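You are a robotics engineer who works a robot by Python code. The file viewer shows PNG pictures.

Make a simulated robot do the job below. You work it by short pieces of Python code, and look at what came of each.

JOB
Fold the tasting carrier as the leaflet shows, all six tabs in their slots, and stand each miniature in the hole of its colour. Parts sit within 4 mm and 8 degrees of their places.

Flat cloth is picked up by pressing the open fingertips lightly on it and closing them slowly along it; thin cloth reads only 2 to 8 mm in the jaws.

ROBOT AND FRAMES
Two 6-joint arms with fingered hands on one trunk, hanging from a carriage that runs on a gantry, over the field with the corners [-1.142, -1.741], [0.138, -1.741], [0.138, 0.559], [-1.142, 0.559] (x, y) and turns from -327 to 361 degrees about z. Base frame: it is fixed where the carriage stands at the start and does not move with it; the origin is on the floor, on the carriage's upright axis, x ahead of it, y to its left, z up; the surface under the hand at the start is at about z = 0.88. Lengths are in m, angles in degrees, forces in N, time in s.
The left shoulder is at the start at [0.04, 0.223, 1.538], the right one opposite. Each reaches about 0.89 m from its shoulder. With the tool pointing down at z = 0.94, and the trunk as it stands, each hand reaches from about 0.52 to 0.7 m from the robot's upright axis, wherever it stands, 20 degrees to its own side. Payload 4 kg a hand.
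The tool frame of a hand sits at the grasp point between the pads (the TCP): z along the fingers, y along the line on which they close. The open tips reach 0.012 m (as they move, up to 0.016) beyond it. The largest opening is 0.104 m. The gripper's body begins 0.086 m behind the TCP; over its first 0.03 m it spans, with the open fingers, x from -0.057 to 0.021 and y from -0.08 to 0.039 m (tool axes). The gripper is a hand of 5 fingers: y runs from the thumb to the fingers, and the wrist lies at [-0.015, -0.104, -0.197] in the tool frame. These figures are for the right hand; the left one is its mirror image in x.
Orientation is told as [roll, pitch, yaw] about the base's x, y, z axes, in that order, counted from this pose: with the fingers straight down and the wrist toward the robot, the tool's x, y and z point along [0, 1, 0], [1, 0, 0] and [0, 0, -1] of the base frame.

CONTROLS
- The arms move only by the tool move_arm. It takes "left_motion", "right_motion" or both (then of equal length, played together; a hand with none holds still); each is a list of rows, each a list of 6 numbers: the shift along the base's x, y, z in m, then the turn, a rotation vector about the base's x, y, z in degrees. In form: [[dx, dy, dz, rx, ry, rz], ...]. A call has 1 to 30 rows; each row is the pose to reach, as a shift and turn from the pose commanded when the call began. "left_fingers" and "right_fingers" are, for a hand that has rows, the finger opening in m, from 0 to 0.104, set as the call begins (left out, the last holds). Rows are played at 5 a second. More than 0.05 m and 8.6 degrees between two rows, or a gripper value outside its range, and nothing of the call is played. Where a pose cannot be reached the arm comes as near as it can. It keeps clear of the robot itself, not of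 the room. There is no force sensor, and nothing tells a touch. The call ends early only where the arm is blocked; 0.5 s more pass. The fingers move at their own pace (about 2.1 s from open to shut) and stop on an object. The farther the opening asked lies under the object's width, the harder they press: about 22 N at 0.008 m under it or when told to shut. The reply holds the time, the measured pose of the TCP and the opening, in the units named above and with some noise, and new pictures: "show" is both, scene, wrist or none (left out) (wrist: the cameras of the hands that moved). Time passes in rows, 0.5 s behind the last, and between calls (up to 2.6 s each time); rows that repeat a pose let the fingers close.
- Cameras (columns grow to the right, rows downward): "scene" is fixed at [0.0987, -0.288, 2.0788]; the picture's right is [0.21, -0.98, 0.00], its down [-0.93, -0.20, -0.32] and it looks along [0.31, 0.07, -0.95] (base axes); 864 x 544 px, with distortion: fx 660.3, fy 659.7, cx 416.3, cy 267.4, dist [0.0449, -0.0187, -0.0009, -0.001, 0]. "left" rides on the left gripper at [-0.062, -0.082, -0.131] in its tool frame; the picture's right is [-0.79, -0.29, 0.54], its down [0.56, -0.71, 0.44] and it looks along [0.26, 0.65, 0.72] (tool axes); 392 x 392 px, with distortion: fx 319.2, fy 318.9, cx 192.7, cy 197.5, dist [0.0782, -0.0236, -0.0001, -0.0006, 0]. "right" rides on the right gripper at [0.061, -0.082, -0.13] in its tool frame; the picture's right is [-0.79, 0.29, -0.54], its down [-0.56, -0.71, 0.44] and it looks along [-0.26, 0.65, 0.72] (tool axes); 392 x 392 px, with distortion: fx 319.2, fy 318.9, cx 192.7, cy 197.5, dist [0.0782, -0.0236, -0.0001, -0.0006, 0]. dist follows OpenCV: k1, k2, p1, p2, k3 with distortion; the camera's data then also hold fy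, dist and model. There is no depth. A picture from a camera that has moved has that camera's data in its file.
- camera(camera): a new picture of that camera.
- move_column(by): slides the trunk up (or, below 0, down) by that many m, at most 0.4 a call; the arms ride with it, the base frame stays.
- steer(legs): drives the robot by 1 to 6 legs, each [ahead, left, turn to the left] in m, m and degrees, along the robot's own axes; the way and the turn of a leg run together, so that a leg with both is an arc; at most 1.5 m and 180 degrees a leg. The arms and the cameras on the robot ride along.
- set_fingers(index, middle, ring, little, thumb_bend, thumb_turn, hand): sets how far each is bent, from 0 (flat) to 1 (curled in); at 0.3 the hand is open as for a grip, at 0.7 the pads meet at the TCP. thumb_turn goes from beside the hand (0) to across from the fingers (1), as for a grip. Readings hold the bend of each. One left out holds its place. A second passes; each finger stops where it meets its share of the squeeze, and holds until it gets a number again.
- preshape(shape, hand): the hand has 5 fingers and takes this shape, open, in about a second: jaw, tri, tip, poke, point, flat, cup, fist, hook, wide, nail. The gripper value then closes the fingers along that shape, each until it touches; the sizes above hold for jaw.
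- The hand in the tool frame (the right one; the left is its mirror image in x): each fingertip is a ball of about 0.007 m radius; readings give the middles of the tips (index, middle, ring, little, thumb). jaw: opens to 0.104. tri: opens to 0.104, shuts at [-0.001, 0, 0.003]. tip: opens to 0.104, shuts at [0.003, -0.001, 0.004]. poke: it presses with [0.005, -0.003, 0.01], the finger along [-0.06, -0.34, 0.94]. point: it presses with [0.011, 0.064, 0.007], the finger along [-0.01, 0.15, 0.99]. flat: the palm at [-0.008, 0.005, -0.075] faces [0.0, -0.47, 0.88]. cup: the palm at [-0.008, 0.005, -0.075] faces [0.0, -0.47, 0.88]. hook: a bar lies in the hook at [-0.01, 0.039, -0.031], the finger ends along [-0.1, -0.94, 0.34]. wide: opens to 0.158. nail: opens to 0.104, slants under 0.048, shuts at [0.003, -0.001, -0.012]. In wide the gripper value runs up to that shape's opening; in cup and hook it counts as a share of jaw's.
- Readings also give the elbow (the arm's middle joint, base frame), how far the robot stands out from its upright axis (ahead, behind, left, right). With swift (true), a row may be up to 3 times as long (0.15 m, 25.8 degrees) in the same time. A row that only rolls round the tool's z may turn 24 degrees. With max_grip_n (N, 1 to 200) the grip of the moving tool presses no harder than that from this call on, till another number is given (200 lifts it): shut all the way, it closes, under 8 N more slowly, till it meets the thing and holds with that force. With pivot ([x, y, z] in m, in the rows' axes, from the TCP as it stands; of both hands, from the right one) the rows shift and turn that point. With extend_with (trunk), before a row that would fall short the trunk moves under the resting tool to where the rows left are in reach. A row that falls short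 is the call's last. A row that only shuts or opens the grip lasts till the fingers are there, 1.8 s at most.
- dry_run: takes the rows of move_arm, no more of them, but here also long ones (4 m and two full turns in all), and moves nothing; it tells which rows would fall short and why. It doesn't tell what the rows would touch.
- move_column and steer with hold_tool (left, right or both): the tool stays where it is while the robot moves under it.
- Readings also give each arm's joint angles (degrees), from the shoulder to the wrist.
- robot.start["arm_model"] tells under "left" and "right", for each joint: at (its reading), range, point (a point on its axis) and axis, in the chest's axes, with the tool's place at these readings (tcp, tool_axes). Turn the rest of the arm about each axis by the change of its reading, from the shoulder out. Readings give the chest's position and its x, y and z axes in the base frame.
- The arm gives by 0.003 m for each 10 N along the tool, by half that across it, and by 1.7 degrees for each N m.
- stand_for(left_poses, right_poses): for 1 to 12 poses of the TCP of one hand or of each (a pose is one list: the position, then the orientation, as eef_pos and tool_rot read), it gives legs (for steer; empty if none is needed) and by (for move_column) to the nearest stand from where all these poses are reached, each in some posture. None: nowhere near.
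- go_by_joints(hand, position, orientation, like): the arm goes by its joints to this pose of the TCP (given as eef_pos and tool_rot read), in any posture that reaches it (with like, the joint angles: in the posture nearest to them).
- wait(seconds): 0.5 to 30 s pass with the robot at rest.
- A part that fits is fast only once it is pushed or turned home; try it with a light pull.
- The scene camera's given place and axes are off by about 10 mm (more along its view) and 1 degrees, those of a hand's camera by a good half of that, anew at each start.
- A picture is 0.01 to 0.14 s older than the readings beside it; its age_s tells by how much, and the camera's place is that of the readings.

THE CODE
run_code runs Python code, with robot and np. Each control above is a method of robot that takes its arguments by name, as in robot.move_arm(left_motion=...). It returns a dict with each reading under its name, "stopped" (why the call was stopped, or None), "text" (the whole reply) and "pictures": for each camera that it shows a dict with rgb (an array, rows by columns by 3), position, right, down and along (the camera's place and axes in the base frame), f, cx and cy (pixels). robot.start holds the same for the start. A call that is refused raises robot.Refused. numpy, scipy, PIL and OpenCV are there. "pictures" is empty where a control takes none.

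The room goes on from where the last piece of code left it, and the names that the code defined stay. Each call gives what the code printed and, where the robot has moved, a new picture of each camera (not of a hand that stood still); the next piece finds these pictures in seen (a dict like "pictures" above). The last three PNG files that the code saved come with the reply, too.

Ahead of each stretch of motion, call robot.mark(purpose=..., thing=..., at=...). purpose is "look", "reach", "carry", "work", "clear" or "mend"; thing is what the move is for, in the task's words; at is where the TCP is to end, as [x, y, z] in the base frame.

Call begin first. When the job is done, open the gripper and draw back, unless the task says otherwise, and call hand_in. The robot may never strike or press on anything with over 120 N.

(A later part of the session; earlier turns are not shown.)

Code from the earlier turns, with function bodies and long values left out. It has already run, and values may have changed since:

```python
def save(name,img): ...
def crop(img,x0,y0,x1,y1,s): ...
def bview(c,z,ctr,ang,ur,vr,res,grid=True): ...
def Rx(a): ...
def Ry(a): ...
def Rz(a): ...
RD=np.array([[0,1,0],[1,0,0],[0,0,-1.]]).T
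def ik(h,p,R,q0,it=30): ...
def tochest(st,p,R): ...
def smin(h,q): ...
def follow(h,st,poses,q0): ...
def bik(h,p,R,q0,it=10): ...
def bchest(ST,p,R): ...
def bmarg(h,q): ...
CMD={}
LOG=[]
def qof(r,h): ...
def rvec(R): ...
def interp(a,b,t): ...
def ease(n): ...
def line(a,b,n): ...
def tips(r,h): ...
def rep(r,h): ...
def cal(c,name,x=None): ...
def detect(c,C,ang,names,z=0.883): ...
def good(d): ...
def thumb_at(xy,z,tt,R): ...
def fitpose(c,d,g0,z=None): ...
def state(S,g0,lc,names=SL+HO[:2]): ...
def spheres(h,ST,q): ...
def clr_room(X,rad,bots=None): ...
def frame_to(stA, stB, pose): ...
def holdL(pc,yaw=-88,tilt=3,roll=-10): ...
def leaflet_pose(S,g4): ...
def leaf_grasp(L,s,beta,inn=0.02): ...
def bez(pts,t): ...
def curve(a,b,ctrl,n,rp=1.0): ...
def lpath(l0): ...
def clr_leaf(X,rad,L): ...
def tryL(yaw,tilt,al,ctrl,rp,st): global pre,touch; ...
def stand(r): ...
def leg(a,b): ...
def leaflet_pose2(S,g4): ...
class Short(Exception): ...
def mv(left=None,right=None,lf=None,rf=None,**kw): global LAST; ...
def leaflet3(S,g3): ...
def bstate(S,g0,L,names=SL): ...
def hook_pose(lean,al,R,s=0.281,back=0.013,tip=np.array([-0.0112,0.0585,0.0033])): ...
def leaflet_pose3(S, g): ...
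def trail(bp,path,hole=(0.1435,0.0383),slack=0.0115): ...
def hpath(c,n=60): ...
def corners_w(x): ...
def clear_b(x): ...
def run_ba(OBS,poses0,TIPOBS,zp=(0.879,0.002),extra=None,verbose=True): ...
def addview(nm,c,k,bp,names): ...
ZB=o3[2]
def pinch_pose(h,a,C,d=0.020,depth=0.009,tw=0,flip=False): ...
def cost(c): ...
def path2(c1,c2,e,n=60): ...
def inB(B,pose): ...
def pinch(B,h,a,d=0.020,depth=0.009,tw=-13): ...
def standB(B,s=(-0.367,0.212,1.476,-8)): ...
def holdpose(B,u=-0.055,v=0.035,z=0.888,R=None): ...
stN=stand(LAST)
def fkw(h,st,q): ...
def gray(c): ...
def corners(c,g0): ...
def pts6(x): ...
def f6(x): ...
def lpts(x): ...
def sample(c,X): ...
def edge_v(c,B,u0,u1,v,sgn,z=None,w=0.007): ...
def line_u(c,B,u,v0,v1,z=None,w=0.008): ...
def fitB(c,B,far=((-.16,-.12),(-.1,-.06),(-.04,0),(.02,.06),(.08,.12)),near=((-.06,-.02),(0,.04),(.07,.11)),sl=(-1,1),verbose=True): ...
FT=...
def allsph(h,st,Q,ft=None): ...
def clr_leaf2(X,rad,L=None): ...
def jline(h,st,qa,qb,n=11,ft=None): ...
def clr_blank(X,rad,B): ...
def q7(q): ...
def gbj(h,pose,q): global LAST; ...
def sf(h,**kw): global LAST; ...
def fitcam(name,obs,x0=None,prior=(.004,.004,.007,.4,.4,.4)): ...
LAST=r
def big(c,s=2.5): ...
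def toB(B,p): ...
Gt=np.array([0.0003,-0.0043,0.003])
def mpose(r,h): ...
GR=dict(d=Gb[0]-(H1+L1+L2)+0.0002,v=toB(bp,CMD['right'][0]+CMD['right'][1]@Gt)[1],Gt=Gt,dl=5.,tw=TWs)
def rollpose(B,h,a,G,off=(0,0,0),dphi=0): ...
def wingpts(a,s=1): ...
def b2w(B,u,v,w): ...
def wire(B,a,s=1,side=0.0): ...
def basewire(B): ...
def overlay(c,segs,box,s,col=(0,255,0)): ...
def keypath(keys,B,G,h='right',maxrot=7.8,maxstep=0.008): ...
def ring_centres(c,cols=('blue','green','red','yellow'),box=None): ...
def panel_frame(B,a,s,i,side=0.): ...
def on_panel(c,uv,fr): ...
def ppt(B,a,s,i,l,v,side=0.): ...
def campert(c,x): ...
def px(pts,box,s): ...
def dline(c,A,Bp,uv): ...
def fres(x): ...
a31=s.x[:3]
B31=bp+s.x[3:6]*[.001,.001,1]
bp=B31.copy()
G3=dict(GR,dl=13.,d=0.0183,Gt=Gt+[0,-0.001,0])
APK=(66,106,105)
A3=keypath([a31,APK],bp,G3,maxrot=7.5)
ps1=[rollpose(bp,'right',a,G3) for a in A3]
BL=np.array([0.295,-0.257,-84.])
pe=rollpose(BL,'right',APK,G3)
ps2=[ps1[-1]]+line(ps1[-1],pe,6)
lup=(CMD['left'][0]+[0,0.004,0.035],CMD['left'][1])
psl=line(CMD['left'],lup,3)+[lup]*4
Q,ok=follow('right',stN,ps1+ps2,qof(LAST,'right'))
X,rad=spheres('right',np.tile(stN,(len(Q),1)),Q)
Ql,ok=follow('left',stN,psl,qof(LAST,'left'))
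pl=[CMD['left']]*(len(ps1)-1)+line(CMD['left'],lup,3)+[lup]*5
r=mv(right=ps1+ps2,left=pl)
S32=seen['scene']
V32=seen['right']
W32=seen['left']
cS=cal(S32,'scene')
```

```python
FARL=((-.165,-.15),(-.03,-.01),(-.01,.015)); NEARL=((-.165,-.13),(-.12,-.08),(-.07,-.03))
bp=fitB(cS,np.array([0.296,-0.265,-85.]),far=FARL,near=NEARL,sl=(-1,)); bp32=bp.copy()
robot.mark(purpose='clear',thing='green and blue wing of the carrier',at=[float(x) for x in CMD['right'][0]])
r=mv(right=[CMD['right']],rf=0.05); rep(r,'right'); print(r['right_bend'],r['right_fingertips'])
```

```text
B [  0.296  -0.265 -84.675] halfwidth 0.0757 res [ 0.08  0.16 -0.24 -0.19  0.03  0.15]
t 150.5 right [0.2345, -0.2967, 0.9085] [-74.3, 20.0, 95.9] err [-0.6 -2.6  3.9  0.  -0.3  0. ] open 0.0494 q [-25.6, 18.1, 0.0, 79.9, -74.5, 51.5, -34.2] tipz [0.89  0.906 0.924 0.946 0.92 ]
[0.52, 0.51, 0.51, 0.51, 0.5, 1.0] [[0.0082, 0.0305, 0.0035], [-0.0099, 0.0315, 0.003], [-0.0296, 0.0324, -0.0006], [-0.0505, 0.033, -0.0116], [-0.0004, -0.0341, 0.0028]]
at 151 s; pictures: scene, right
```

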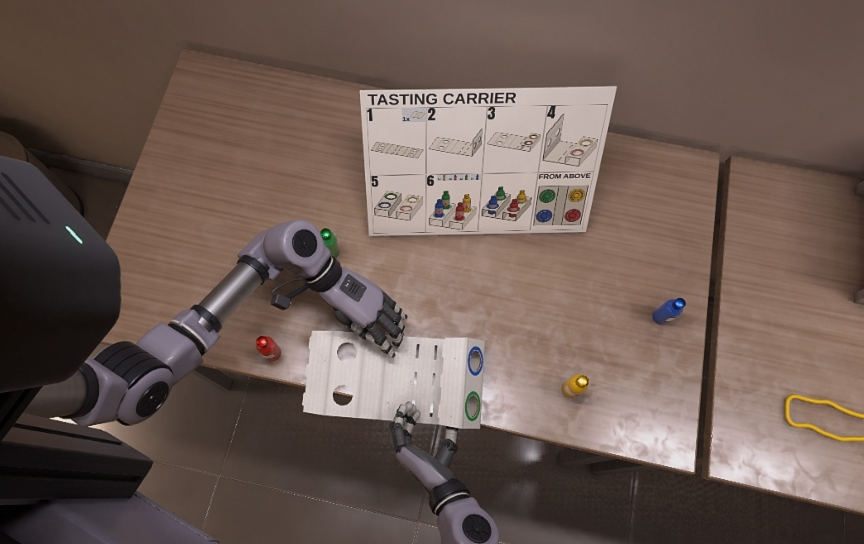

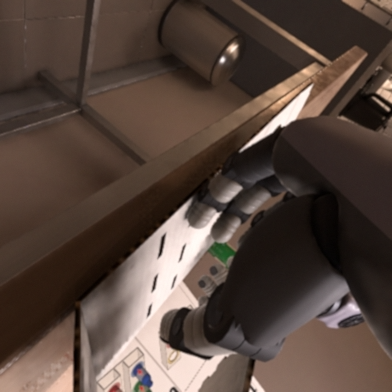

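```python
S33=seen['scene']; V33=seen['right']; W33=robot.camera(camera='left')['pictures']['left']; cS=cal(S33,'scene')
save('a.png',bview(cS,ZB,bp[:2],bp[2],(-0.26,0.16),(-0.12,0.11),0.0004))
save('b.png',crop(V33['rgb'],40,150,290,392,4)); save('c.png',big(W33))
```

```text
at 151 s; pictures: a.png, b.png, c.png
```

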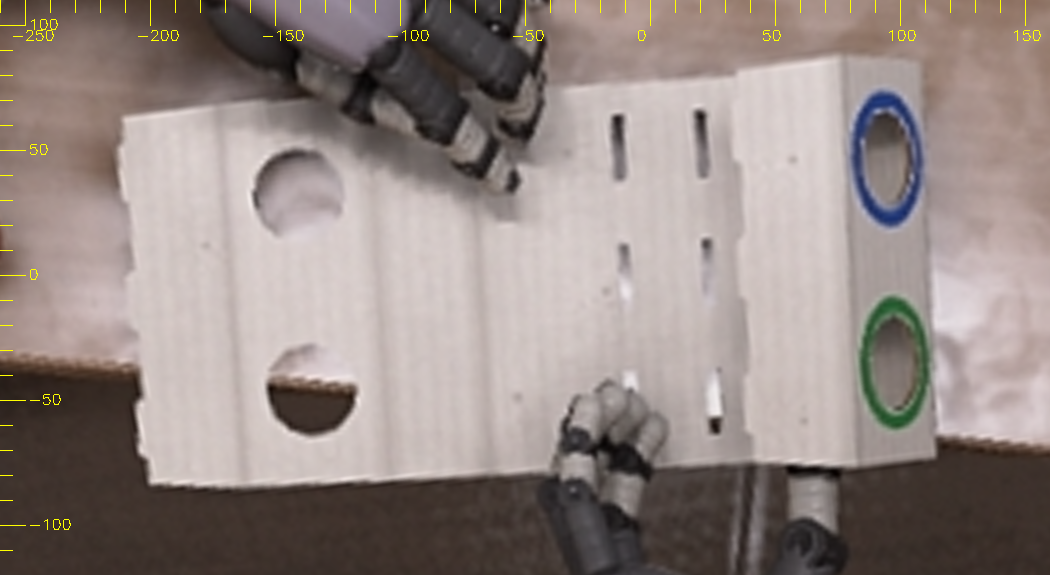

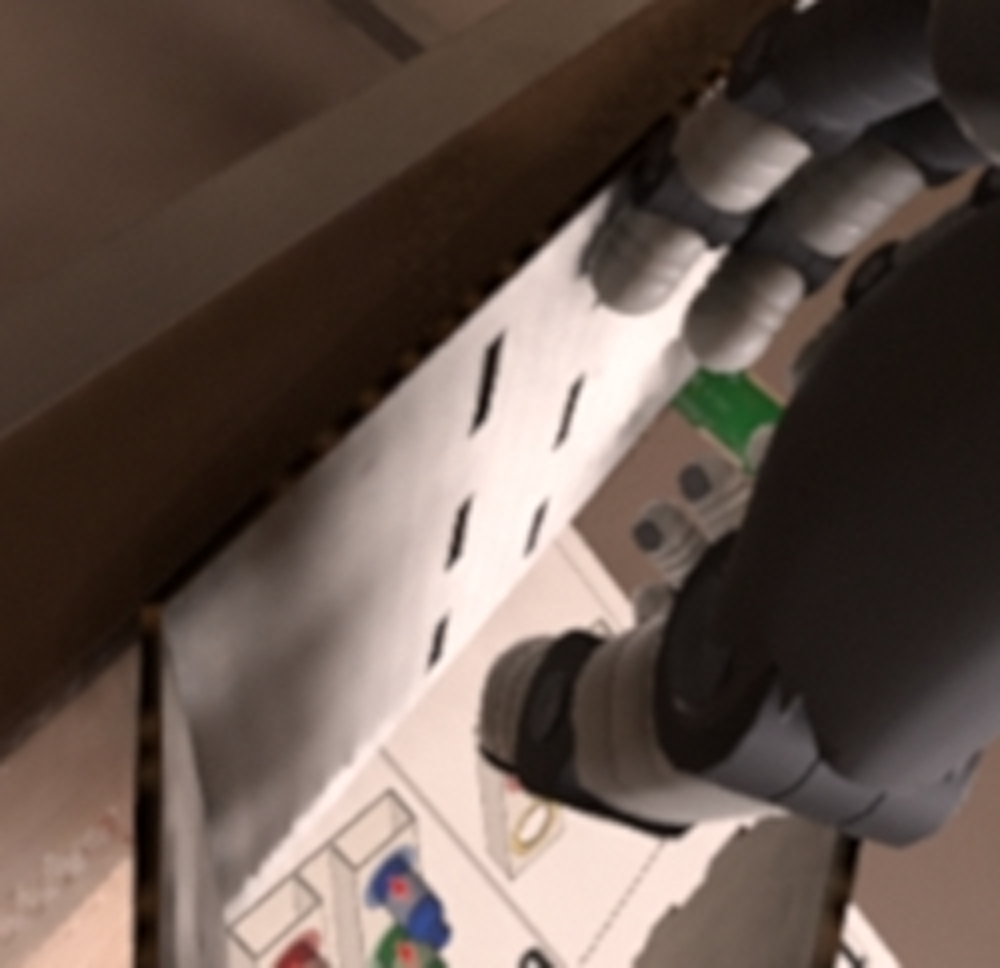

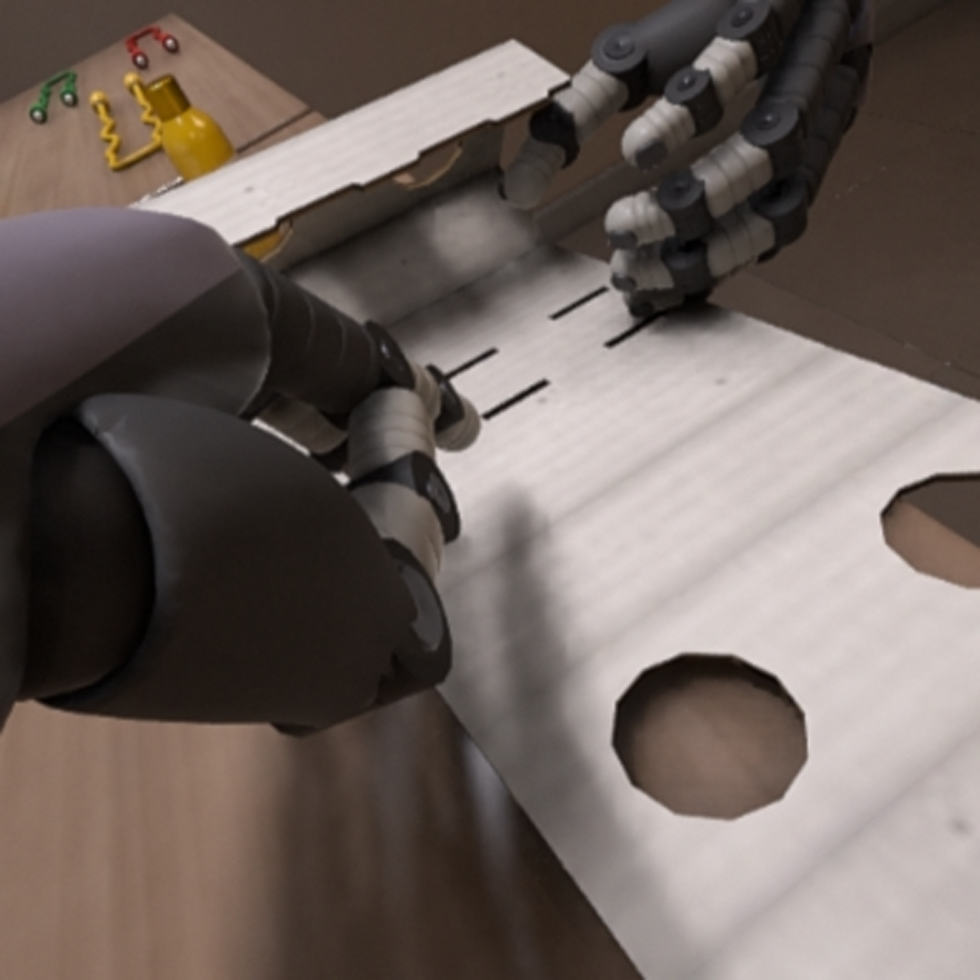

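```python
p,R=CMD['right']; zt_=R[:,2]
psr=[(p+[0,0,dz],R) for dz in (0.004,0.008,0.012,0.015)]
e1=(p+[0,0,0.02]-zt_*0.075,R); psr+=line(psr[-1],e1,4)
l1=(CMD['left'][0]+[-0.02,0.03,0.12],CMD['left'][1]); psl=[CMD['left']]*2+line(CMD['left'],l1,6)
for h,ps_ in (('right',psr),('left',psl)):
    Q,ok=follow(h,stN,ps_,qof(LAST,h)); X,rad=allsph(h,stN,Q); print(h,ok,Q[-1].round(0),Q[:,1].min().round(1),clr_room(X,rad),clr_leaf2(X,rad).min())
robot.mark(purpose='clear',thing='green and blue wing of the carrier',at=[float(x) for x in e1[0]])
r=mv(right=psr,left=psl); rep(r,'right'); rep(r,'left')
```

```text
right True [-40.  25.  92. -66.  47. -37.] 18.1 [-0.003 -0.001  0.001  0.004  0.017  0.04   0.063  0.078] 0.2808681039281483
left True [   9.   -9.   91. -139.  103.  111.] -9.1 [0.018 0.018 0.032 0.053 0.075 0.069 0.07  0.073] 0.1516804567778582
t 152.7 right [0.162, -0.2931, 0.9462] [-73.9, 20.0, 95.9] err [-0.6  1.5  2.2 -0.   0.1 -0.1] open 0.0508 q [-40.3, 24.6, 0.0, 93.1, -66.1, 46.8, -36.8] tipz [0.927 0.944 0.962 0.984 0.957]
t 152.7 left [0.3222, -0.117, 1.0405] [-14.8, -10.1, -99.9] err [-0.2 -0.2  2.7 -0.1 -0.2  0.1] open 0.0274 q [8.8, -8.9, 0.0, 91.4, -138.8, 103.6, 111.1] tipz [1.052 1.044 1.044 1.055 1.079]
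at 153 s; pictures: scene, right, left
```

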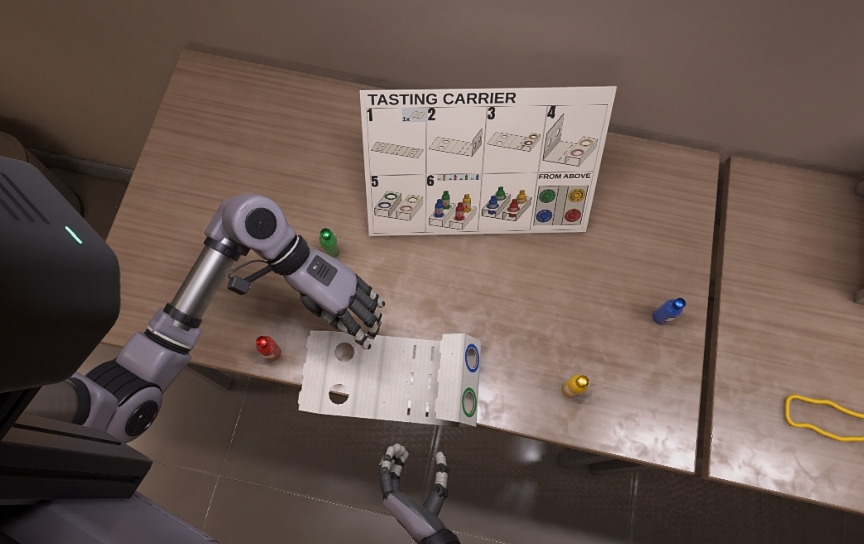

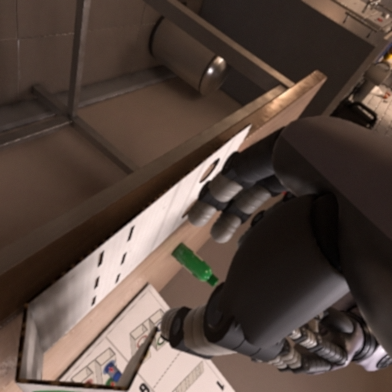

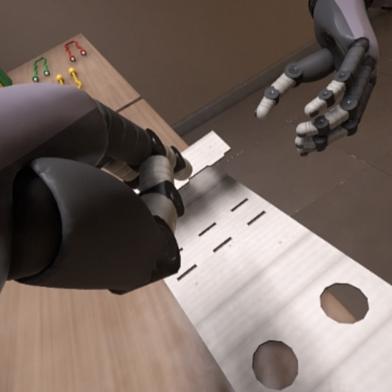

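```python
S34=seen['scene']; V34=seen['right']; W34=seen['left']; cS=cal(S34,'scene')
bp=fitB(cS,np.array([0.294,-0.263,-85.5]),far=((-.165,-.15),(-.07,-.04),(-.03,.0),(0,0.02)),near=((-.165,-.13),(-.12,-.08),(-.07,-.03),(-.02,.02)),sl=(-1,1))
RC=ring_centres(cS,('blue','green'),(440,330,500,440))
aC=np.array([45,77,70.])
save('a.png',overlay(cS,wire(bp,aC,side=-0.00125)+basewire(bp),(380,315,500,440),8))
save('b.png',overlay(cal(V34,'right'),wire(bp,aC)+basewire(bp),(0,210,220,392),4.5))
save('c.png',overlay(cal(W34,'left'),wire(bp,aC,side=-0.00125)+basewire(bp),(150,110,300,300),5))
```

```text
B [  0.295  -0.266 -82.594] halfwidth 0.0756 res [ 0.04  0.15 -0.16 -0.03 -0.05 -0.03 -0.07  0.14]
at 153 s; pictures: a.png, b.png, c.png
```

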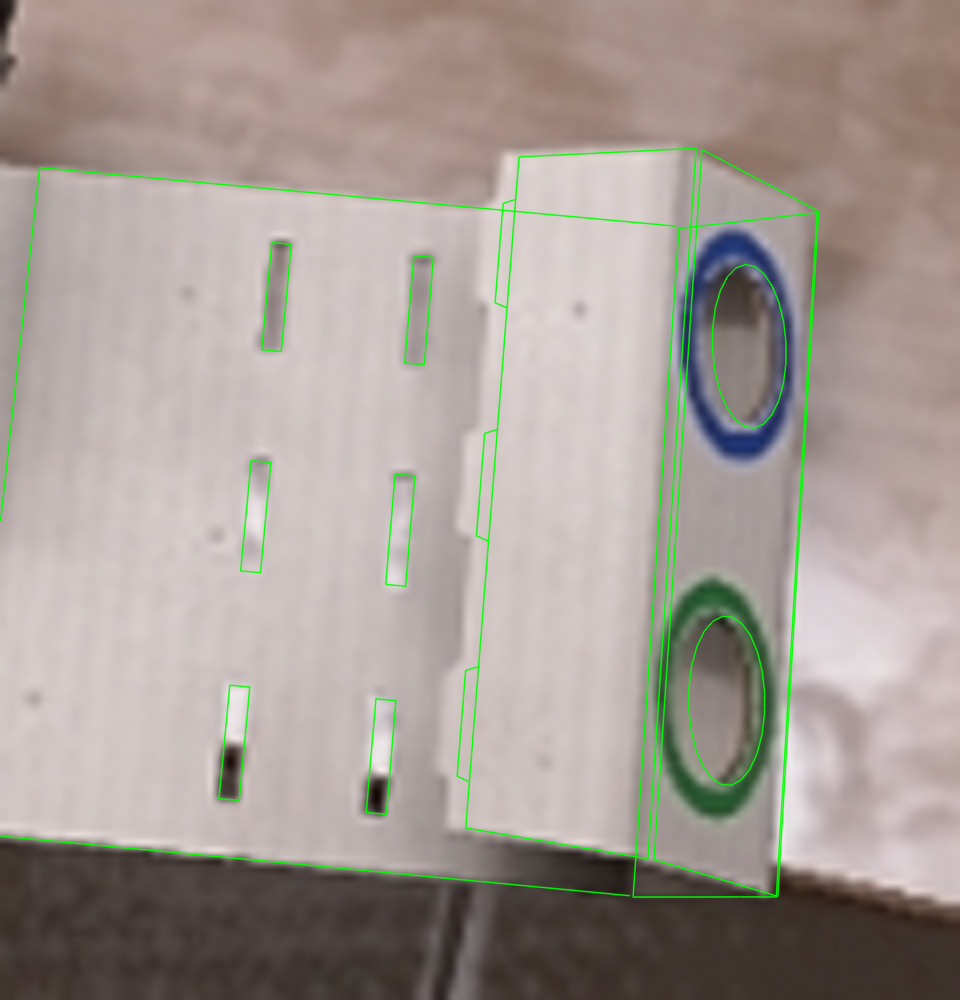

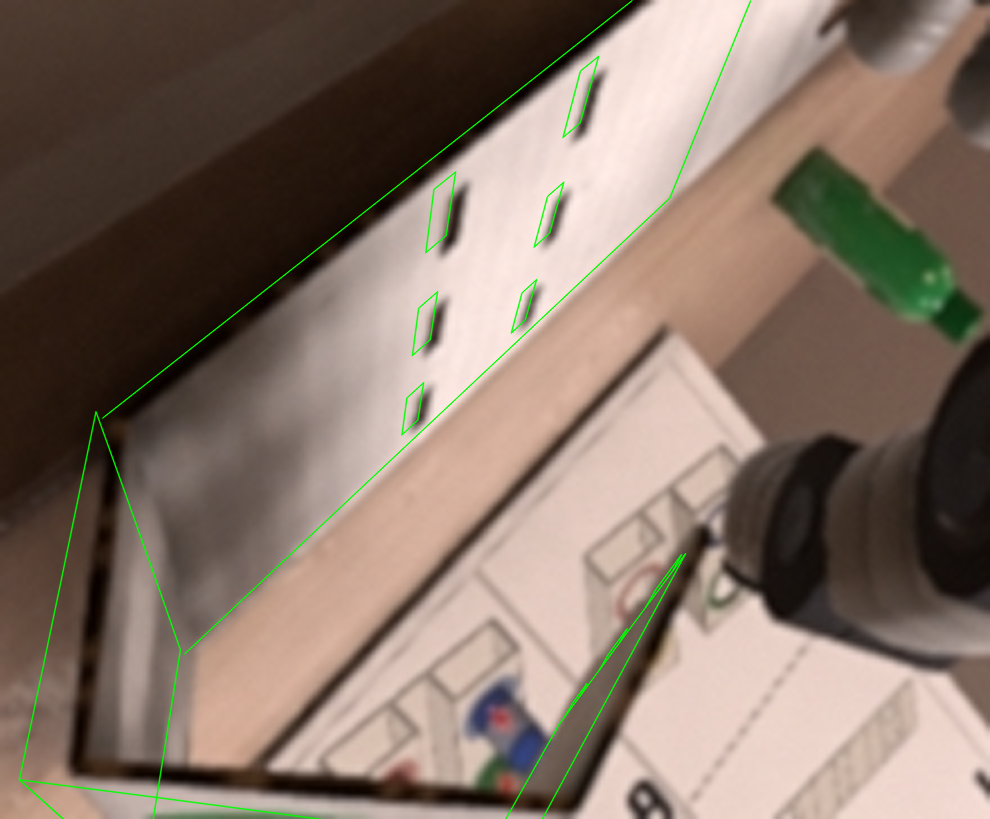

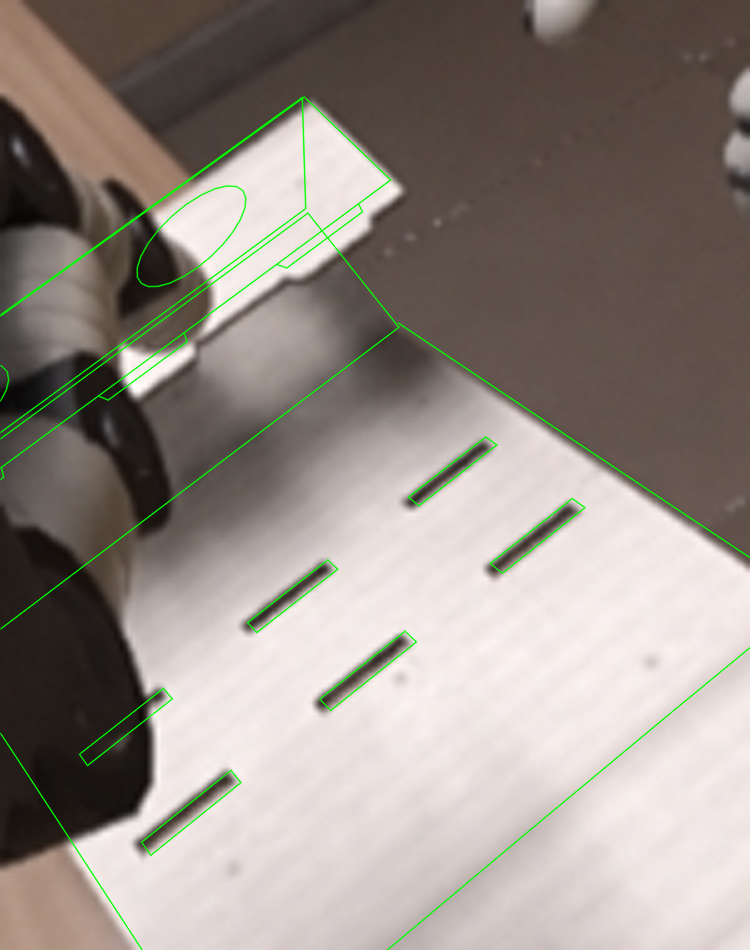

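```python
aC=np.array([47,79,70.])
GL=dict(d=0.020,v=-0.063,Gt=np.array([-0.0003,-0.005,0.003]),dl=12.,tw=-16)
KL=[(0,0,-4),(8,14,-2),(26,24,4),(48,28,12),(55,68,22),(55,100,55),(62,103,102),(90,80,100),(90,90,90),(100,80,100)]
AL=[np.array(KL[0],float)]+keypath(KL,bp,GL,'left',maxrot=16,maxstep=0.02)
def batch_path(h,ST,poses,q0):
    q=np.tile(q0,(len(ST),1)).astype(float); okall=np.ones(len(ST),bool); m=np.full(len(ST),99.); sm=np.full(len(ST),9.); Qs=[]
    for k,(p,R) in enumerate(poses):
        q,ok,Jw,_=bik(h,*bchest(ST,p,R),q,20 if k==0 else 6); okall&=ok
        m=np.minimum(m,np.minimum(bmarg(h,q),(q[:,1]+12.5)*2)); sm=np.minimum(sm,np.linalg.svd(Jw,compute_uv=False)[:,-1]); Qs.append(q)
    return okall,m,sm,np.stack(Qs,1)
STs=np.array([standB(bp,(x,y,z,hd)) for x in (-0.39,-0.37,-0.35,-0.33) for y in (-0.24,-0.22,-0.20,-0.18,-0.16) for z in (1.465,1.43) for hd in (2,8,14,20)])
okr,mr_,sr_,QL=batch_path('left',STs,[rollpose(bp,'left',a,GL) for a in AL],[-29,21,95,152,17,46.])
print(okr.sum(),len(STs))
tiptR=np.array([-0.010,0.059,0.004])
oris=[(yw,pit,rl) for yw in (80,90,100,110,120) for pit in (-10,-18,-26) for rl in (0,8,15,22)]
best=np.full(len(STs),-9.); bo=[None]*len(STs)
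for o_ in oris:
    R=Rz(o_[0]+bp[2]+90-8)@Ry(o_[1])@Rx(o_[2])@RD; p=b2w(bp,0.012,0.03,0.011)-R@tiptR
    q,ok,Jw,_=bik('right',*bchest(STs,p,R),np.tile([16,-8,51,-137,78,90.],(len(STs),1)),18)
    X,rad=spheres('right',STs,q); cl=clr_room(X[:,:-1],rad[:-1]); s_=np.linalg.svd(Jw,compute_uv=False)[:,-1]
    sc_=np.where(ok,np.minimum(np.minimum(np.minimum(bmarg('right',q),(q[:,1]+12.5)*2),s_*200),cl*500),-9)-0.05*abs(o_[1]+10)
    for i in np.nonzero(sc_>best)[0]: best[i]=sc_[i]; bo[i]=(o_,q[i].round(0),round(cl[i],3))
tot=np.where(okr,np.minimum(np.minimum(mr_,sr_*230),best),-9)
for i in np.argsort(-tot)[:12]: print(STs[i].round(3),'roll',mr_[i].round(1),sr_[i].round(3),QL[i,0,3].round(0),QL[i,:,1].min().round(0),'hold',best[i].round(1),bo[i])
```

```text
98 160
[-0.007 -0.506  1.465 21.406] roll 6.0 0.03 157.0 -9.0 hold 11.1 ((110, -18, 22), array([  23.,   -6.,   35., -129.,   83.,   81.]), np.float64(0.026))
[-0.066 -0.514  1.465 15.406] roll 8.3 0.041 152.0 -8.0 hold 5.9 ((120, -18, 0), array([  33.,   -9.,   20., -130.,   72.,   57.]), np.float64(0.016))
[-0.066 -0.514  1.43  15.406] roll 6.1 0.043 158.0 -9.0 hold 5.5 ((110, -18, 15), array([  32.,   -9.,   27., -132.,   80.,   77.]), np.float64(0.012))
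[-0.046 -0.511  1.43  15.406] roll 6.5 0.043 155.0 -9.0 hold 5.3 ((110, -18, 22), array([  36.,  -10.,   18., -132.,   82.,   78.]), np.float64(0.027))
[-0.046 -0.511  1.465 15.406] roll 8.7 0.04 149.0 -8.0 hold 5.0 ((110, -18, 15), array([  33.,   -9.,   18., -131.,   75.,   71.]), np.float64(0.02))
[-0.004 -0.526  1.465 21.406] roll 5.0 0.031 159.0 -7.0 hold 8.8 ((110, -18, 22), array([  25.,   -8.,   30., -130.,   80.,   80.]), np.float64(0.027))
[-0.027 -0.509  1.465 15.406] roll 9.1 0.04 145.0 -8.0 hold 4.8 ((110, -18, 15), array([  26.,  -10.,   30., -133.,   78.,   75.]), np.float64(0.015))
[-0.009 -0.486  1.465 15.406] roll 4.5 0.038 139.0 -10.0 hold 7.6 ((110, -18, 22), array([  26.,   -9.,   28., -133.,   83.,   77.]), np.float64(0.027))
[-0.007 -0.506  1.43  15.406] roll 7.4 0.044 147.0 -9.0 hold 4.3 ((120, -26, 15), array([  32.,  -10.,   19., -130.,   86.,   65.]), np.float64(0.021))
[-0.007 -0.506  1.465 15.406] roll 9.6 0.04 140.0 -8.0 hold 4.2 ((110, -18, 22), array([  29.,  -10.,   22., -133.,   80.,   76.]), np.float64(0.027))
[-0.027 -0.509  1.43  15.406] roll 6.9 0.043 151.0 -9.0 hold 4.2 ((120, -26, 8), array([  29.,   -9.,   26., -128.,   84.,   63.]), np.float64(0.01))
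[-0.029 -0.489  1.465 15.406] roll 4.1 0.038 143.0 -10.0 hold 7.4 ((120, -18, 8), array([  27.,   -9.,   30., -135.,   81.,   65.]), np.float64(0.028))
at 153 s; pictures: none, as the robot has not moved
```

```python
STs=np.array([(x,y,z,hd) for x in (-0.05,-0.03,-0.01,0.01) for y in (-0.525,-0.51,-0.495) for z in (1.465,1.49) for hd in (16,19,22)])
RES={}
for tw_ in (-16,-20):
    G_=dict(GL,tw=tw_); RES[tw_]=batch_path('left',STs,[rollpose(bp,'left',a,G_) for a in AL],[-29,21,95,152,17,46.])
oris=[(yw,pit,rl,v) for yw in (95,102,110,118) for pit in (-10,-14,-18) for rl in (8,15,20) for v in (0.015,0.035)]
best=np.full(len(STs),-9.); bo=[None]*len(STs)
for o_ in oris:
    R=Rz(o_[0])@Ry(o_[1])@Rx(o_[2])@RD; p=b2w(bp,0.012,o_[3],0.011)-R@tiptR
    q,ok,Jw,_=bik('right',*bchest(STs,p,R),np.tile([24,-8,32,-130,80,80.],(len(STs),1)),12)
    X,rad=spheres('right',STs,q); cl=clr_room(X[:,:-1],rad[:-1]); s_=np.linalg.svd(Jw,compute_uv=False)[:,-1]
    sc_=np.where(ok,np.minimum(np.minimum(np.minimum(bmarg('right',q),(q[:,1]+12.5)*2),s_*200),cl*500),-9)-0.15*abs(o_[1]+10)-0.05*o_[2]
    for i in np.nonzero(sc_>best)[0]: best[i]=sc_[i]; bo[i]=(o_,q[i].round(0),round(cl[i],3),round(s_[i],3))
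out=[]
for tw_,(okr,mr_,sr_,QL) in RES.items():
    tot=np.where(okr,np.minimum(np.minimum(mr_,sr_*200),best+2),-9)
    for i in range(len(STs)): out.append((tot[i],tw_,STs[i],mr_[i].round(1),sr_[i].round(3),QL[i,0,3].round(0),QL[i,:,1].min().round(0),best[i].round(1),bo[i]))
for o in sorted(out,key=lambda x:-x[0])[:12]: print(*o)
PALM=np.array([[x,0.005+0.88*t,-0.075+0.47*t] for x in (0.015,-0.015,-0.05) for t in (0.025,0,-0.03,-0.055)])
for o_ in ((110,-14,15),(110,-18,20),(102,-10,15)):
    R=Rz(o_[0])@Ry(o_[1])@Rx(o_[2])@RD; p=b2w(bp,0.012,0.025,0.011)-R@tiptR; print(o_); print((toB(bp,p+PALM@R.T)*1000).round(0).reshape(3,-1)); print((toB(bp,p+FT[:4]@R.T)*1000).round(0).ravel())
```

```text
7.462966692626033 -20 [-0.03  -0.525  1.465 19.   ] 10.8 0.037 148.0 -7.0 6.1 ((110, -18, 15, 0.035), array([  28.,   -8.,   27., -130.,   76.,   75.]), np.float64(0.022), np.float64(0.044))
7.457224134141869 -16 [-0.05  -0.51   1.465 16.   ] 7.7 0.039 150.0 -9.0 5.5 ((102, -14, 20, 0.035), array([  29.,   -9.,   27., -133.,   76.,   83.]), np.float64(0.019), np.float64(0.044))
7.457224134141869 -20 [-0.05  -0.51   1.465 16.   ] 8.3 0.041 144.0 -8.0 5.5 ((102, -14, 20, 0.035), array([  29.,   -9.,   27., -133.,   76.,   83.]), np.float64(0.019), np.float64(0.044))
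7.426243713426945 -20 [-0.05  -0.525  1.465 19.   ] 9.6 0.037 151.0 -8.0 7.3 ((102, -14, 20, 0.035), array([  28.,   -8.,   29., -131.,   75.,   85.]), np.float64(0.018), np.float64(0.048))
7.342292507565571 -20 [-0.01  -0.51   1.465 19.   ] 8.6 0.037 143.0 -8.0 7.0 ((110, -18, 20, 0.035), array([  26.,   -8.,   29., -131.,   81.,   78.]), np.float64(0.028), np.float64(0.048))
7.315491780151067 -20 [-0.03  -0.51   1.465 19.   ] 7.3 0.037 146.0 -9.0 8.3 ((118, -18, 8, 0.035), array([  27.,   -8.,   31., -132.,   79.,   68.]), np.float64(0.028), np.float64(0.051))
7.177281554538806 -20 [ 0.01  -0.51   1.465 19.   ] 10.0 0.036 139.0 -7.0 5.2 ((110, -18, 20, 0.035), array([  21.,   -9.,   37., -133.,   82.,   80.]), np.float64(0.027), np.float64(0.061))
7.090274707663166 -16 [-0.03  -0.525  1.465 19.   ] 7.7 0.035 156.0 -7.0 6.1 ((110, -18, 15, 0.035), array([  28.,   -8.,   27., -130.,   76.,   75.]), np.float64(0.022), np.float64(0.044))
6.859894778943325 -16 [-0.03  -0.51   1.465 19.   ] 6.9 0.034 154.0 -9.0 8.3 ((118, -18, 8, 0.035), array([  27.,   -8.,   31., -132.,   79.,   68.]), np.float64(0.028), np.float64(0.051))
6.846118629343636 -20 [-0.01  -0.495  1.465 16.   ] 6.8 0.039 136.0 -9.0 5.3 ((110, -18, 20, 0.035), array([  27.,   -9.,   27., -133.,   82.,   76.]), np.float64(0.028), np.float64(0.044))
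6.834556230512508 -16 [ 0.01  -0.51   1.465 19.   ] 9.6 0.034 145.0 -8.0 5.2 ((110, -18, 20, 0.035), array([  21.,   -9.,   37., -133.,   82.,   80.]), np.float64(0.027), np.float64(0.061))
6.8266742856057965 -16 [-0.03  -0.495  1.49  16.   ] 6.9 0.034 138.0 -9.0 7.0 ((102, -14, 20, 0.035), array([  25.,   -8.,   28., -132.,   74.,   80.]), np.float64(0.022), np.float64(0.045))
(110, -14, 15)
[[ 61.  29.  73.  83.  37.  78. 111.  47.  85. 134.  55.  91.]
 [ 52.  57.  65.  75.  65.  71. 103.  75.  78. 126.  83.  83.]
 [ 43.  89.  56.  66.  98.  62.  93. 107.  69. 116. 116.  74.]]
[19.  6. 17. 12. 25. 11.  7. 46.  9.  7. 74. 19.]
(110, -18, 20)
[[ 63.  36.  69.  86.  45.  73. 114.  56.  77. 137.  66.  81.]
 [ 54.  63.  60.  77.  72.  63. 105.  83.  68. 127.  92.  71.]
 [ 43.  94.  48.  66. 103.  52.  94. 114.  56. 117. 124.  60.]]
[20.  7. 18. 12. 25. 11.  6. 45.  8.  6. 75. 15.]
(102, -10, 15)
[[ 56.  22.  76.  80.  27.  83. 108.  33.  92. 131.  38.  99.]
 [ 53.  51.  68.  76.  55.  75. 104.  61.  84. 127.  66.  92.]
 [ 48.  84.  59.  72.  89.  67. 100.  95.  75. 123. 100.  83.]]
[16.  5. 17. 12. 25. 11. 10. 46.  9. 14. 74. 20.]
at 153 s; pictures: none, as the robot has not moved
```

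```python
stG=(-0.03,-0.518,1.465,18.5); GL['tw']=-19
RHR=Rz(110)@Ry(-18)@Rx(15)@RD
def holdR(B,u=0.012,v=0.033,w=0.011,R=None):
    R=RHR if R is None else R; return b2w(B,u,v,w)-R@tiptR,R
preH=holdR(bp,w=0.15); qH,ok=ik('right',*tochest(stG,*preH),np.array([20,-8,60,-135,90,95.]),40); print('right prehold',qH.round(0),ok)
ppL=rollpose(bp,'left',(0,0,-4),GL); preL=(ppL[0]-ppL[1][:,2]*0.09+[0,0,0.06],ppL[1]); qPL,ok=ik('left',*tochest(stG,*preL),np.array([-45,25,112,140,23,59.]),40); print('left prepinch',qPL.round(0),ok,preL[0])
def jpath(h,st,qs,n,e=True):
    T=ease(n) if e else np.arange(1,n+1)/n
    Q=np.array([bez(qs,t) for t in T]); return Q,[fkw(h,st,q) for q in Q]
def steps(p0,ps):
    a=[p0]+list(ps); return max(np.linalg.norm(x[0]-y[0]) for x,y in zip(a[:-1],a[1:])).round(3),max(np.linalg.norm(rvec(y[1]@x[1].T)) for x,y in zip(a[:-1],a[1:])).round(1)
def clr_C(X,rad,B,a,s=1):
    P,f=wingpts(a); Y=toB(B,X); uw=np.stack([Y[...,0]*s,Y[...,2]],-1); d=np.full(X.shape[:-1],9.)
    for p0_,p1_ in zip(P[:-1],P[1:]):
        t=np.clip(((uw-p0_)@(p1_-p0_))/((p1_-p0_)@(p1_-p0_)),0,1); d=np.minimum(d,np.linalg.norm(uw-p0_-t[...,None]*(p1_-p0_),axis=-1))
    return (np.hypot(d,np.maximum(np.abs(Y[...,1])-0.0756,0))-rad).min(-1)
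def armarm(XA,rA,XB,rB): return (np.linalg.norm(XA[:,:,None]-XB[:,None],axis=-1)-rA[:,None]-rB[None]).min((1,2))
qr0=qof(LAST,'right'); ql0=qof(LAST,'left')
Qr,Pr=jpath('right',stN,[qr0,np.array([-28,22,115,-90,70,10.]),qH],14)
Ql,Pl=jpath('left',stN,[ql0,np.array([-5,25,110,0,70,85.]),qPL],14)
XR_,rR=allsph('right',stN,Qr); XL_,rL=allsph('left',stN,Ql)
print(steps(CMD['right'],Pr),steps(CMD['left'],Pl))
print(np.c_[Qr.round(0),[p[0] for p in Pr],clr_room(XR_,rR),clr_C(XR_,rR,bp,aC),clr_leaf2(XR_,rR)])
print(np.c_[Ql.round(0),[p[0] for p in Pl],clr_room(XL_,rL),clr_leaf2(XL_,rL),armarm(XR_,rR,XL_,rL)])
```

```text
right prehold [  18.  -11.   69. -135.   98.   98.] True
left prepinch [-45.  19. 113. 140.  22.  56.] True [ 0.124 -0.124  0.927]
(np.float64(0.029), np.float64(11.9)) (np.float64(0.095), np.float64(24.4))
[[ -39.      24.      95.     -68.      49.     -33.       0.173   -0.281    0.959    0.078    0.04     0.357]
 [ -38.      24.      97.     -71.      51.     -27.       0.186   -0.266    0.974    0.082    0.038    0.353]
 [ -35.      23.      98.     -74.      54.     -21.       0.199   -0.249    0.988    0.09     0.044    0.349]
 [ -33.      22.     100.     -79.      58.     -12.       0.213   -0.232    0.998    0.098    0.053    0.343]
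 [ -29.      20.     100.     -84.      62.      -3.       0.227   -0.216    1.004    0.104    0.059    0.336]
 [ -25.      17.     100.     -89.      67.       8.       0.243   -0.201    1.003    0.106    0.061    0.319]
 [ -20.      14.      98.     -95.      71.      20.       0.261   -0.187    0.999    0.103    0.061    0.296]
 [ -14.      11.      95.    -102.      76.      33.       0.282   -0.173    0.991    0.09     0.064    0.271]
 [  -8.       7.      91.    -108.      81.      46.       0.303   -0.157    0.985    0.079    0.06     0.248]
 [  -2.       3.      87.    -115.      85.      59.       0.325   -0.138    0.982    0.072    0.065    0.225]
 [   4.      -1.      82.    -121.      89.      71.       0.344   -0.117    0.985    0.066    0.075    0.196]
 [  10.      -5.      77.    -126.      93.      82.       0.36    -0.094    0.993    0.069    0.089    0.177]
 [  14.      -8.      72.    -131.      96.      91.       0.372   -0.072    1.004    0.064    0.106    0.167]
 [  18.     -11.      69.    -135.      98.      98.       0.38    -0.053    1.016    0.061    0.123    0.166]]
[[   8.      -6.      93.    -127.     101.     109.       0.324   -0.114    1.066    0.086    0.233    0.15 ]
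 [   6.      -3.      95.    -112.      97.     106.       0.324   -0.108    1.105    0.105    0.248    0.16 ]
 [   4.       1.      97.     -94.      92.     103.       0.323   -0.091    1.157    0.136    0.266    0.189]
 [   1.       5.      99.     -73.      87.      99.       0.326   -0.057    1.22     0.176    0.289    0.203]
 [  -3.       9.     102.     -50.      81.      94.       0.337   -0.002    1.282    0.186    0.313    0.238]
 [  -7.      12.     104.     -25.      74.      89.       0.363    0.072    1.327    0.19     0.339    0.291]
 [ -12.      15.     106.       0.      66.      84.       0.403    0.155    1.336    0.195    0.365    0.299]
 [ -17.      17.     108.      26.      59.      79.       0.445    0.23     1.301    0.18     0.387    0.292]
 [ -22.      19.     110.      50.      51.      74.       0.472    0.283    1.227    0.144    0.391    0.287]
 [ -28.      19.     111.      73.      44.      69.       0.472    0.305    1.135    0.116    0.396    0.284]
 [ -33.      20.     112.      94.      37.      65.       0.445    0.302    1.049    0.076    0.399    0.281]
 [ -38.      19.     113.     113.      31.      61.       0.402    0.283    0.985    0.019    0.388    0.267]
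 [ -42.      19.     113.     128.      26.      58.       0.357    0.26     0.947   -0.011    0.374    0.239]
 [ -45.      19.     113.     140.      22.      56.       0.321    0.24     0.927   -0.015    0.367    0.221]]
at 153 s; pictures: none, as the robot has not moved
```

```python
def resample(p0,dense,rot=8.2,tr=0.04,n=None):
    a=[p0]+list(dense); c=np.cumsum([0]+[max(np.linalg.norm(x[0]-y[0])/tr,np.linalg.norm(rvec(y[1]@x[1].T))/rot) for x,y in zip(a[:-1],a[1:])])
    m=n or int(np.ceil(c[-1])); out=[]
    for s_ in np.arange(1,m+1)*c[-1]/m:
        i=min(np.searchsorted(c,s_-1e-9),len(a)-1); out.append(interp(a[i-1],a[i],(s_-c[i-1])/max(c[i]-c[i-1],1e-9)))
    return out
preH=holdR(bp,u=0.045,w=0.15); qH,ok=ik('right',*tochest(stG,*preH),qH,40); print(qH.round(0),ok)
Qr,Pr=jpath('right',stN,[qr0,np.array([-28,22,115,-90,70,10.]),qH],80,False); PR=resample(CMD['right'],Pr,7.5)
QL_ctrl=[ql0,np.array([-8,15,105,0,45,75.]),qPL]
Ql,Pl=jpath('left',stN,QL_ctrl,120,False); PLall=resample(CMD['left'],Pl); print(len(PR),len(PLall))
PL=PLall[:len(PR)]
Q1,ok1=follow('right',stN,PR,qr0); Q2,ok2=follow('left',stN,PL,ql0); print(ok1,ok2,steps(CMD['right'],PR),steps(CMD['left'],PL))
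XR_,rR=allsph('right',stN,Q1); XL_,rL=allsph('left',stN,Q2)
print('R',Q1[:,1].min().round(1),clr_room(XR_,rR).min(),clr_C(XR_,rR,bp,aC).min(),clr_leaf2(XR_,rR).min(),'L',Q2[:,1].min().round(1),clr_room(XL_,rL).min(),clr_leaf2(XL_,rL).min(),armarm(XR_,rR,XL_,rL).min(),Q2[-1].round(0),PL[-1][0])
# the drive
cur=(*LAST['robot x, y, heading'][:2],1.465,LAST['robot x, y, heading'][2]); lg=leg(cur,stG); print(lg)
def along(cur,lg,t):
    th=lg[2]*t; d=Rz(cur[3]+th/2)@np.array([lg[0],lg[1],0])*t*np.sinc(th/360); return (cur[0]+d[0],cur[1]+d[1],cur[2],cur[3]+th)
for t in np.linspace(0,1,9):
    s_=along(cur,lg,t); XR_,rR=allsph('right',s_,Q1[-1]); XL_,rL=allsph('left',s_,Q2[-1])
    print(np.round(s_,3),clr_room(XR_,rR),clr_C(XR_,rR,bp,aC),clr_leaf2(XR_,rR),clr_room(XL_,rL),clr_leaf2(XL_,rL))
```

```text
[  17.   -7.   72. -131.  101.   98.] True
16 32
True True (np.float64(0.038), np.float64(7.0)) (np.float64(0.033), np.float64(8.0))
R -7.4 0.0686396501143538 0.03803784141982863 0.16849028066789776 L -7.6 0.0861146436549027 0.22859694171427036 0.09671126783947545 [-13.  10. 104.   0.  54.  79.] [0.45  0.139 1.285]
[-0.009272858882851866, -0.5312417296060302, 35.0]
[ -0.03    0.005   1.465 -16.5  ] [0.068] [0.115] [0.167] [0.161] [0.321]
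[ -0.048  -0.059   1.465 -12.125] [0.084] [0.11] [0.175] [0.128] [0.328]
[-0.06  -0.124  1.465 -7.75 ] [0.105] [0.087] [0.185] [0.101] [0.335]
[-0.068 -0.19   1.465 -3.375] [0.108] [0.06] [0.197] [0.085] [0.341]
[-0.07  -0.256  1.465  1.   ] [0.108] [0.042] [0.21] [0.082] [0.349]
[-0.068 -0.323  1.465  5.375] [0.108] [0.033] [0.221] [0.094] [0.358]
[-0.06  -0.389  1.465  9.75 ] [0.101] [0.035] [0.23] [0.111] [0.367]
[-0.048 -0.454  1.465 14.125] [0.093] [0.058] [0.228] [0.131] [0.377]
[-0.03  -0.518  1.465 18.5  ] [0.094] [0.066] [0.217] [0.16] [0.388]
at 153 s; pictures: none, as the robot has not moved
```

```python
robot.mark(purpose='reach',thing='red and yellow wing and base of the carrier',at=[float(x) for x in ppL[0]])
r=mv(right=PR,left=PL,rf=0.104,lf=0.104); rep(r,'right'); rep(r,'left')
sf('right',thumb_turn=0.1,thumb_bend=0.05)
cur=(*LAST['robot x, y, heading'][:2],1.465,LAST['robot x, y, heading'][2]); lg=leg(cur,stG)
cR,cL,st0=CMD['right'],CMD['left'],stand(LAST)
r=robot.steer(legs=[lg]); LAST=r; LOG.append(r); stN=stand(r); print(r['stopped'],r['robot x, y, heading'],stN)
CMD['right']=frame_to(st0,stN,cR); CMD['left']=frame_to(st0,stN,cL); rep(r,'right'); rep(r,'left'); print(r['right_bend'],r['left_bend'])
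```

```text
t 156.4 right [0.3637, -0.0832, 1.0138] [15.0, -17.9, 74.9] err [-0.7 -0.7 -2.  -0.1  0.  -0.1] open 0.1025 q [16.6, -7.3, 0.0, 71.7, -131.3, 100.4, 98.4] tipz [1.032 1.025 1.024 1.034 0.993]
t 156.4 left [0.4485, 0.1398, 1.2847] [-131.4, -44.4, 52.1] err [-1.   1.  -0.1  0.1  0.  -0.2] open 0.1017 q [-13.3, 10.3, 0.0, 103.8, 0.3, 53.7, 79.3] tipz [1.333 1.322 1.31  1.285 1.244]
t 157.7 right [0.3, 0.3, 0.3, 0.3, 0.08, 0.65] open 0.1253 None
None [-0.0185, -0.5187, 19.9] (-0.0233, -0.5218, 1.4634, np.float64(20.08394479673875))
t 160.9 right [0.3455, -0.3564, 1.0145] [14.8, -18.1, 111.5] err [-0.8  1.2  0.1  0.2 -0.1 -0.1] open 0.1485 q [16.5, -7.3, 0.0, 71.9, -131.2, 100.4, 98.3] tipz [1.033 1.026 1.025 1.035 1.093]
t 160.9 left [0.2815, -0.1268, 1.2851] [-131.5, -44.3, 88.9] err [-1.4  2.3  1.7  0.   0.  -0. ] open 0.1017 q [-13.2, 10.3, 0.0, 103.8, 0.3, 53.8, 79.2] tipz [1.333 1.322 1.31  1.285 1.245]
[0.3, 0.3, 0.3, 0.3, 0.07, 0.09] [0.31, 0.3, 0.3, 0.3, 0.3, 0.98]
at 161 s; pictures: scene, right, left
```

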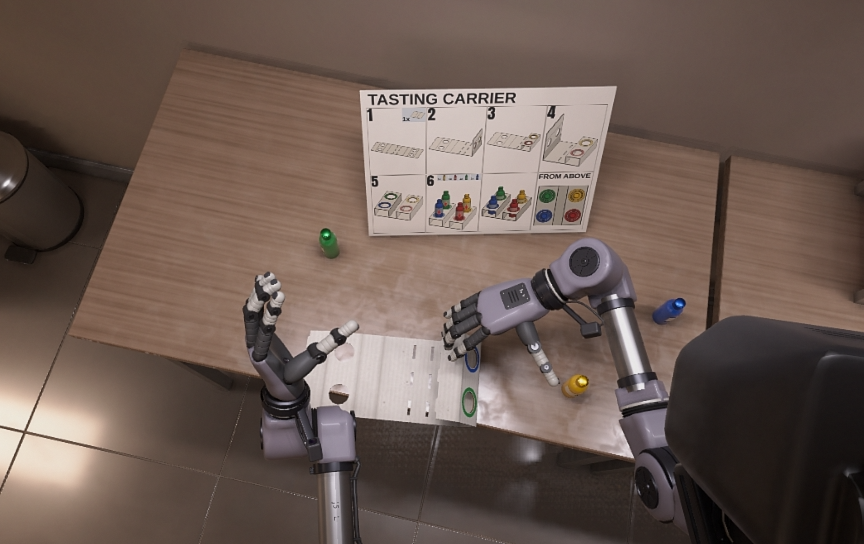

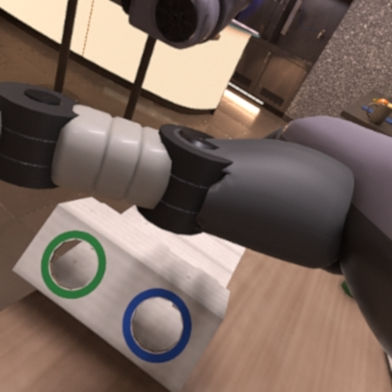

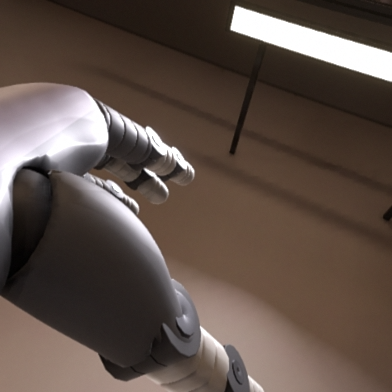

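```python
S35=seen['scene']; cS=cal(S35,'scene')
print(fitB(cS,bp,far=((-.11,-.08),(-.07,-.04),(-.03,.0),(0,0.015)),near=((-.12,-.08),(-.07,-.03),(-.02,.02)),sl=(-1,)))
for tw_ in (-17,-19,-21,-23):
    G_=dict(GL,tw=tw_); A_=[np.array(KL[0],float)]+keypath(KL,bp,G_,'left',maxrot=7.8,maxstep=0.01); ps=[rollpose(bp,'left',a,G_) for a in A_]
    q0,ok=ik('left',*tochest(stN,*ps[0]),np.array([-29,19,96,141,17,48.]),40)
    Q,ok=follow('left',stN,ps,q0); print(tw_,ok,Q[0].round(0),Q[-1].round(0),'min',Q.min(0).round(0),'max',Q.max(0).round(0),'smin',min(smin('left',q) for q in Q).round(3),'dq',np.abs(np.diff(Q,axis=0)).max(0).round(0))
for o_ in ((110,-18,15),(108,-15,15),(105,-14,15),(110,-14,15)):
    R=Rz(o_[0])@Ry(o_[1])@Rx(o_[2])@RD; ps=[holdR(bp,w=w,R=R) for w in (0.1,0.06,0.008)]
    q0,ok=ik('right',*tochest(stN,*ps[0]),qof(LAST,'right'),40); Q,ok=follow('right',stN,ps,q0); X,rad=spheres('right',np.tile(stN,(len(Q),1)),Q); print(o_,ok,Q[:,1].round(1),Q[-1].round(0),clr_room(X[:,:-1],rad[:-1]))
```

```text
B [  0.295  -0.265 -82.622] halfwidth 0.0756 res [-0.03  0.15 -0.13 -0.    0.   -0.08  0.08]
[  0.295  -0.265 -82.622]
-17 True [-27.  18.  93. 156.  13.  38.] [-31.   6.  86. -84.  39. -33.] min [-31.  -8.  43. -84.  13. -33.] max [-10.  18.  99. 156.  98.  77.] smin 0.034 dq [ 2.  3.  4. 13.  5.  6.]
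-19 True [-27.  17.  93. 151.  15.  42.] [-31.   6.  87. -87.  38. -28.] min [-31.  -8.  41. -87.  15. -28.] max [ -9.  17.  98. 151. 100.  79.] smin 0.035 dq [ 2.  3.  4. 12.  5.  6.]
-21 True [-27.  16.  94. 147.  17.  46.] [-32.   6.  89. -91.  38. -23.] min [-32.  -8.  40. -91.  17. -23.] max [ -8.  16.  98. 147. 101.  82.] smin 0.036 dq [ 2.  3.  4. 12.  5.  6.]
-23 True [-27.  14.  94. 144.  18.  49.] [-32.   6.  90. -95.  37. -18.] min [-32.  -8.  37. -95.  18. -19.] max [ -7.  14.  97. 144. 103.  84.] smin 0.037 dq [ 2.  3.  4. 13.  5.  6.]
(110, -18, 15) True [-9.4 -8.6 -7.8] [  24.   -8.   33. -130.   78.   76.] [0.067 0.043 0.017]
(108, -15, 15) True [-10.2  -9.3  -8.4] [  21.   -8.   41. -134.   78.   82.] [0.072 0.046 0.016]
(105, -14, 15) True [-10.5  -9.6  -8.7] [  18.   -9.   46. -134.   77.   86.] [0.072 0.043 0.01 ]
(110, -14, 15) True [-10.4  -9.6  -8.6] [  22.   -9.   39. -135.   79.   82.] [0.075 0.054 0.025]
at 161 s; pictures: none, as the robot has not moved
```

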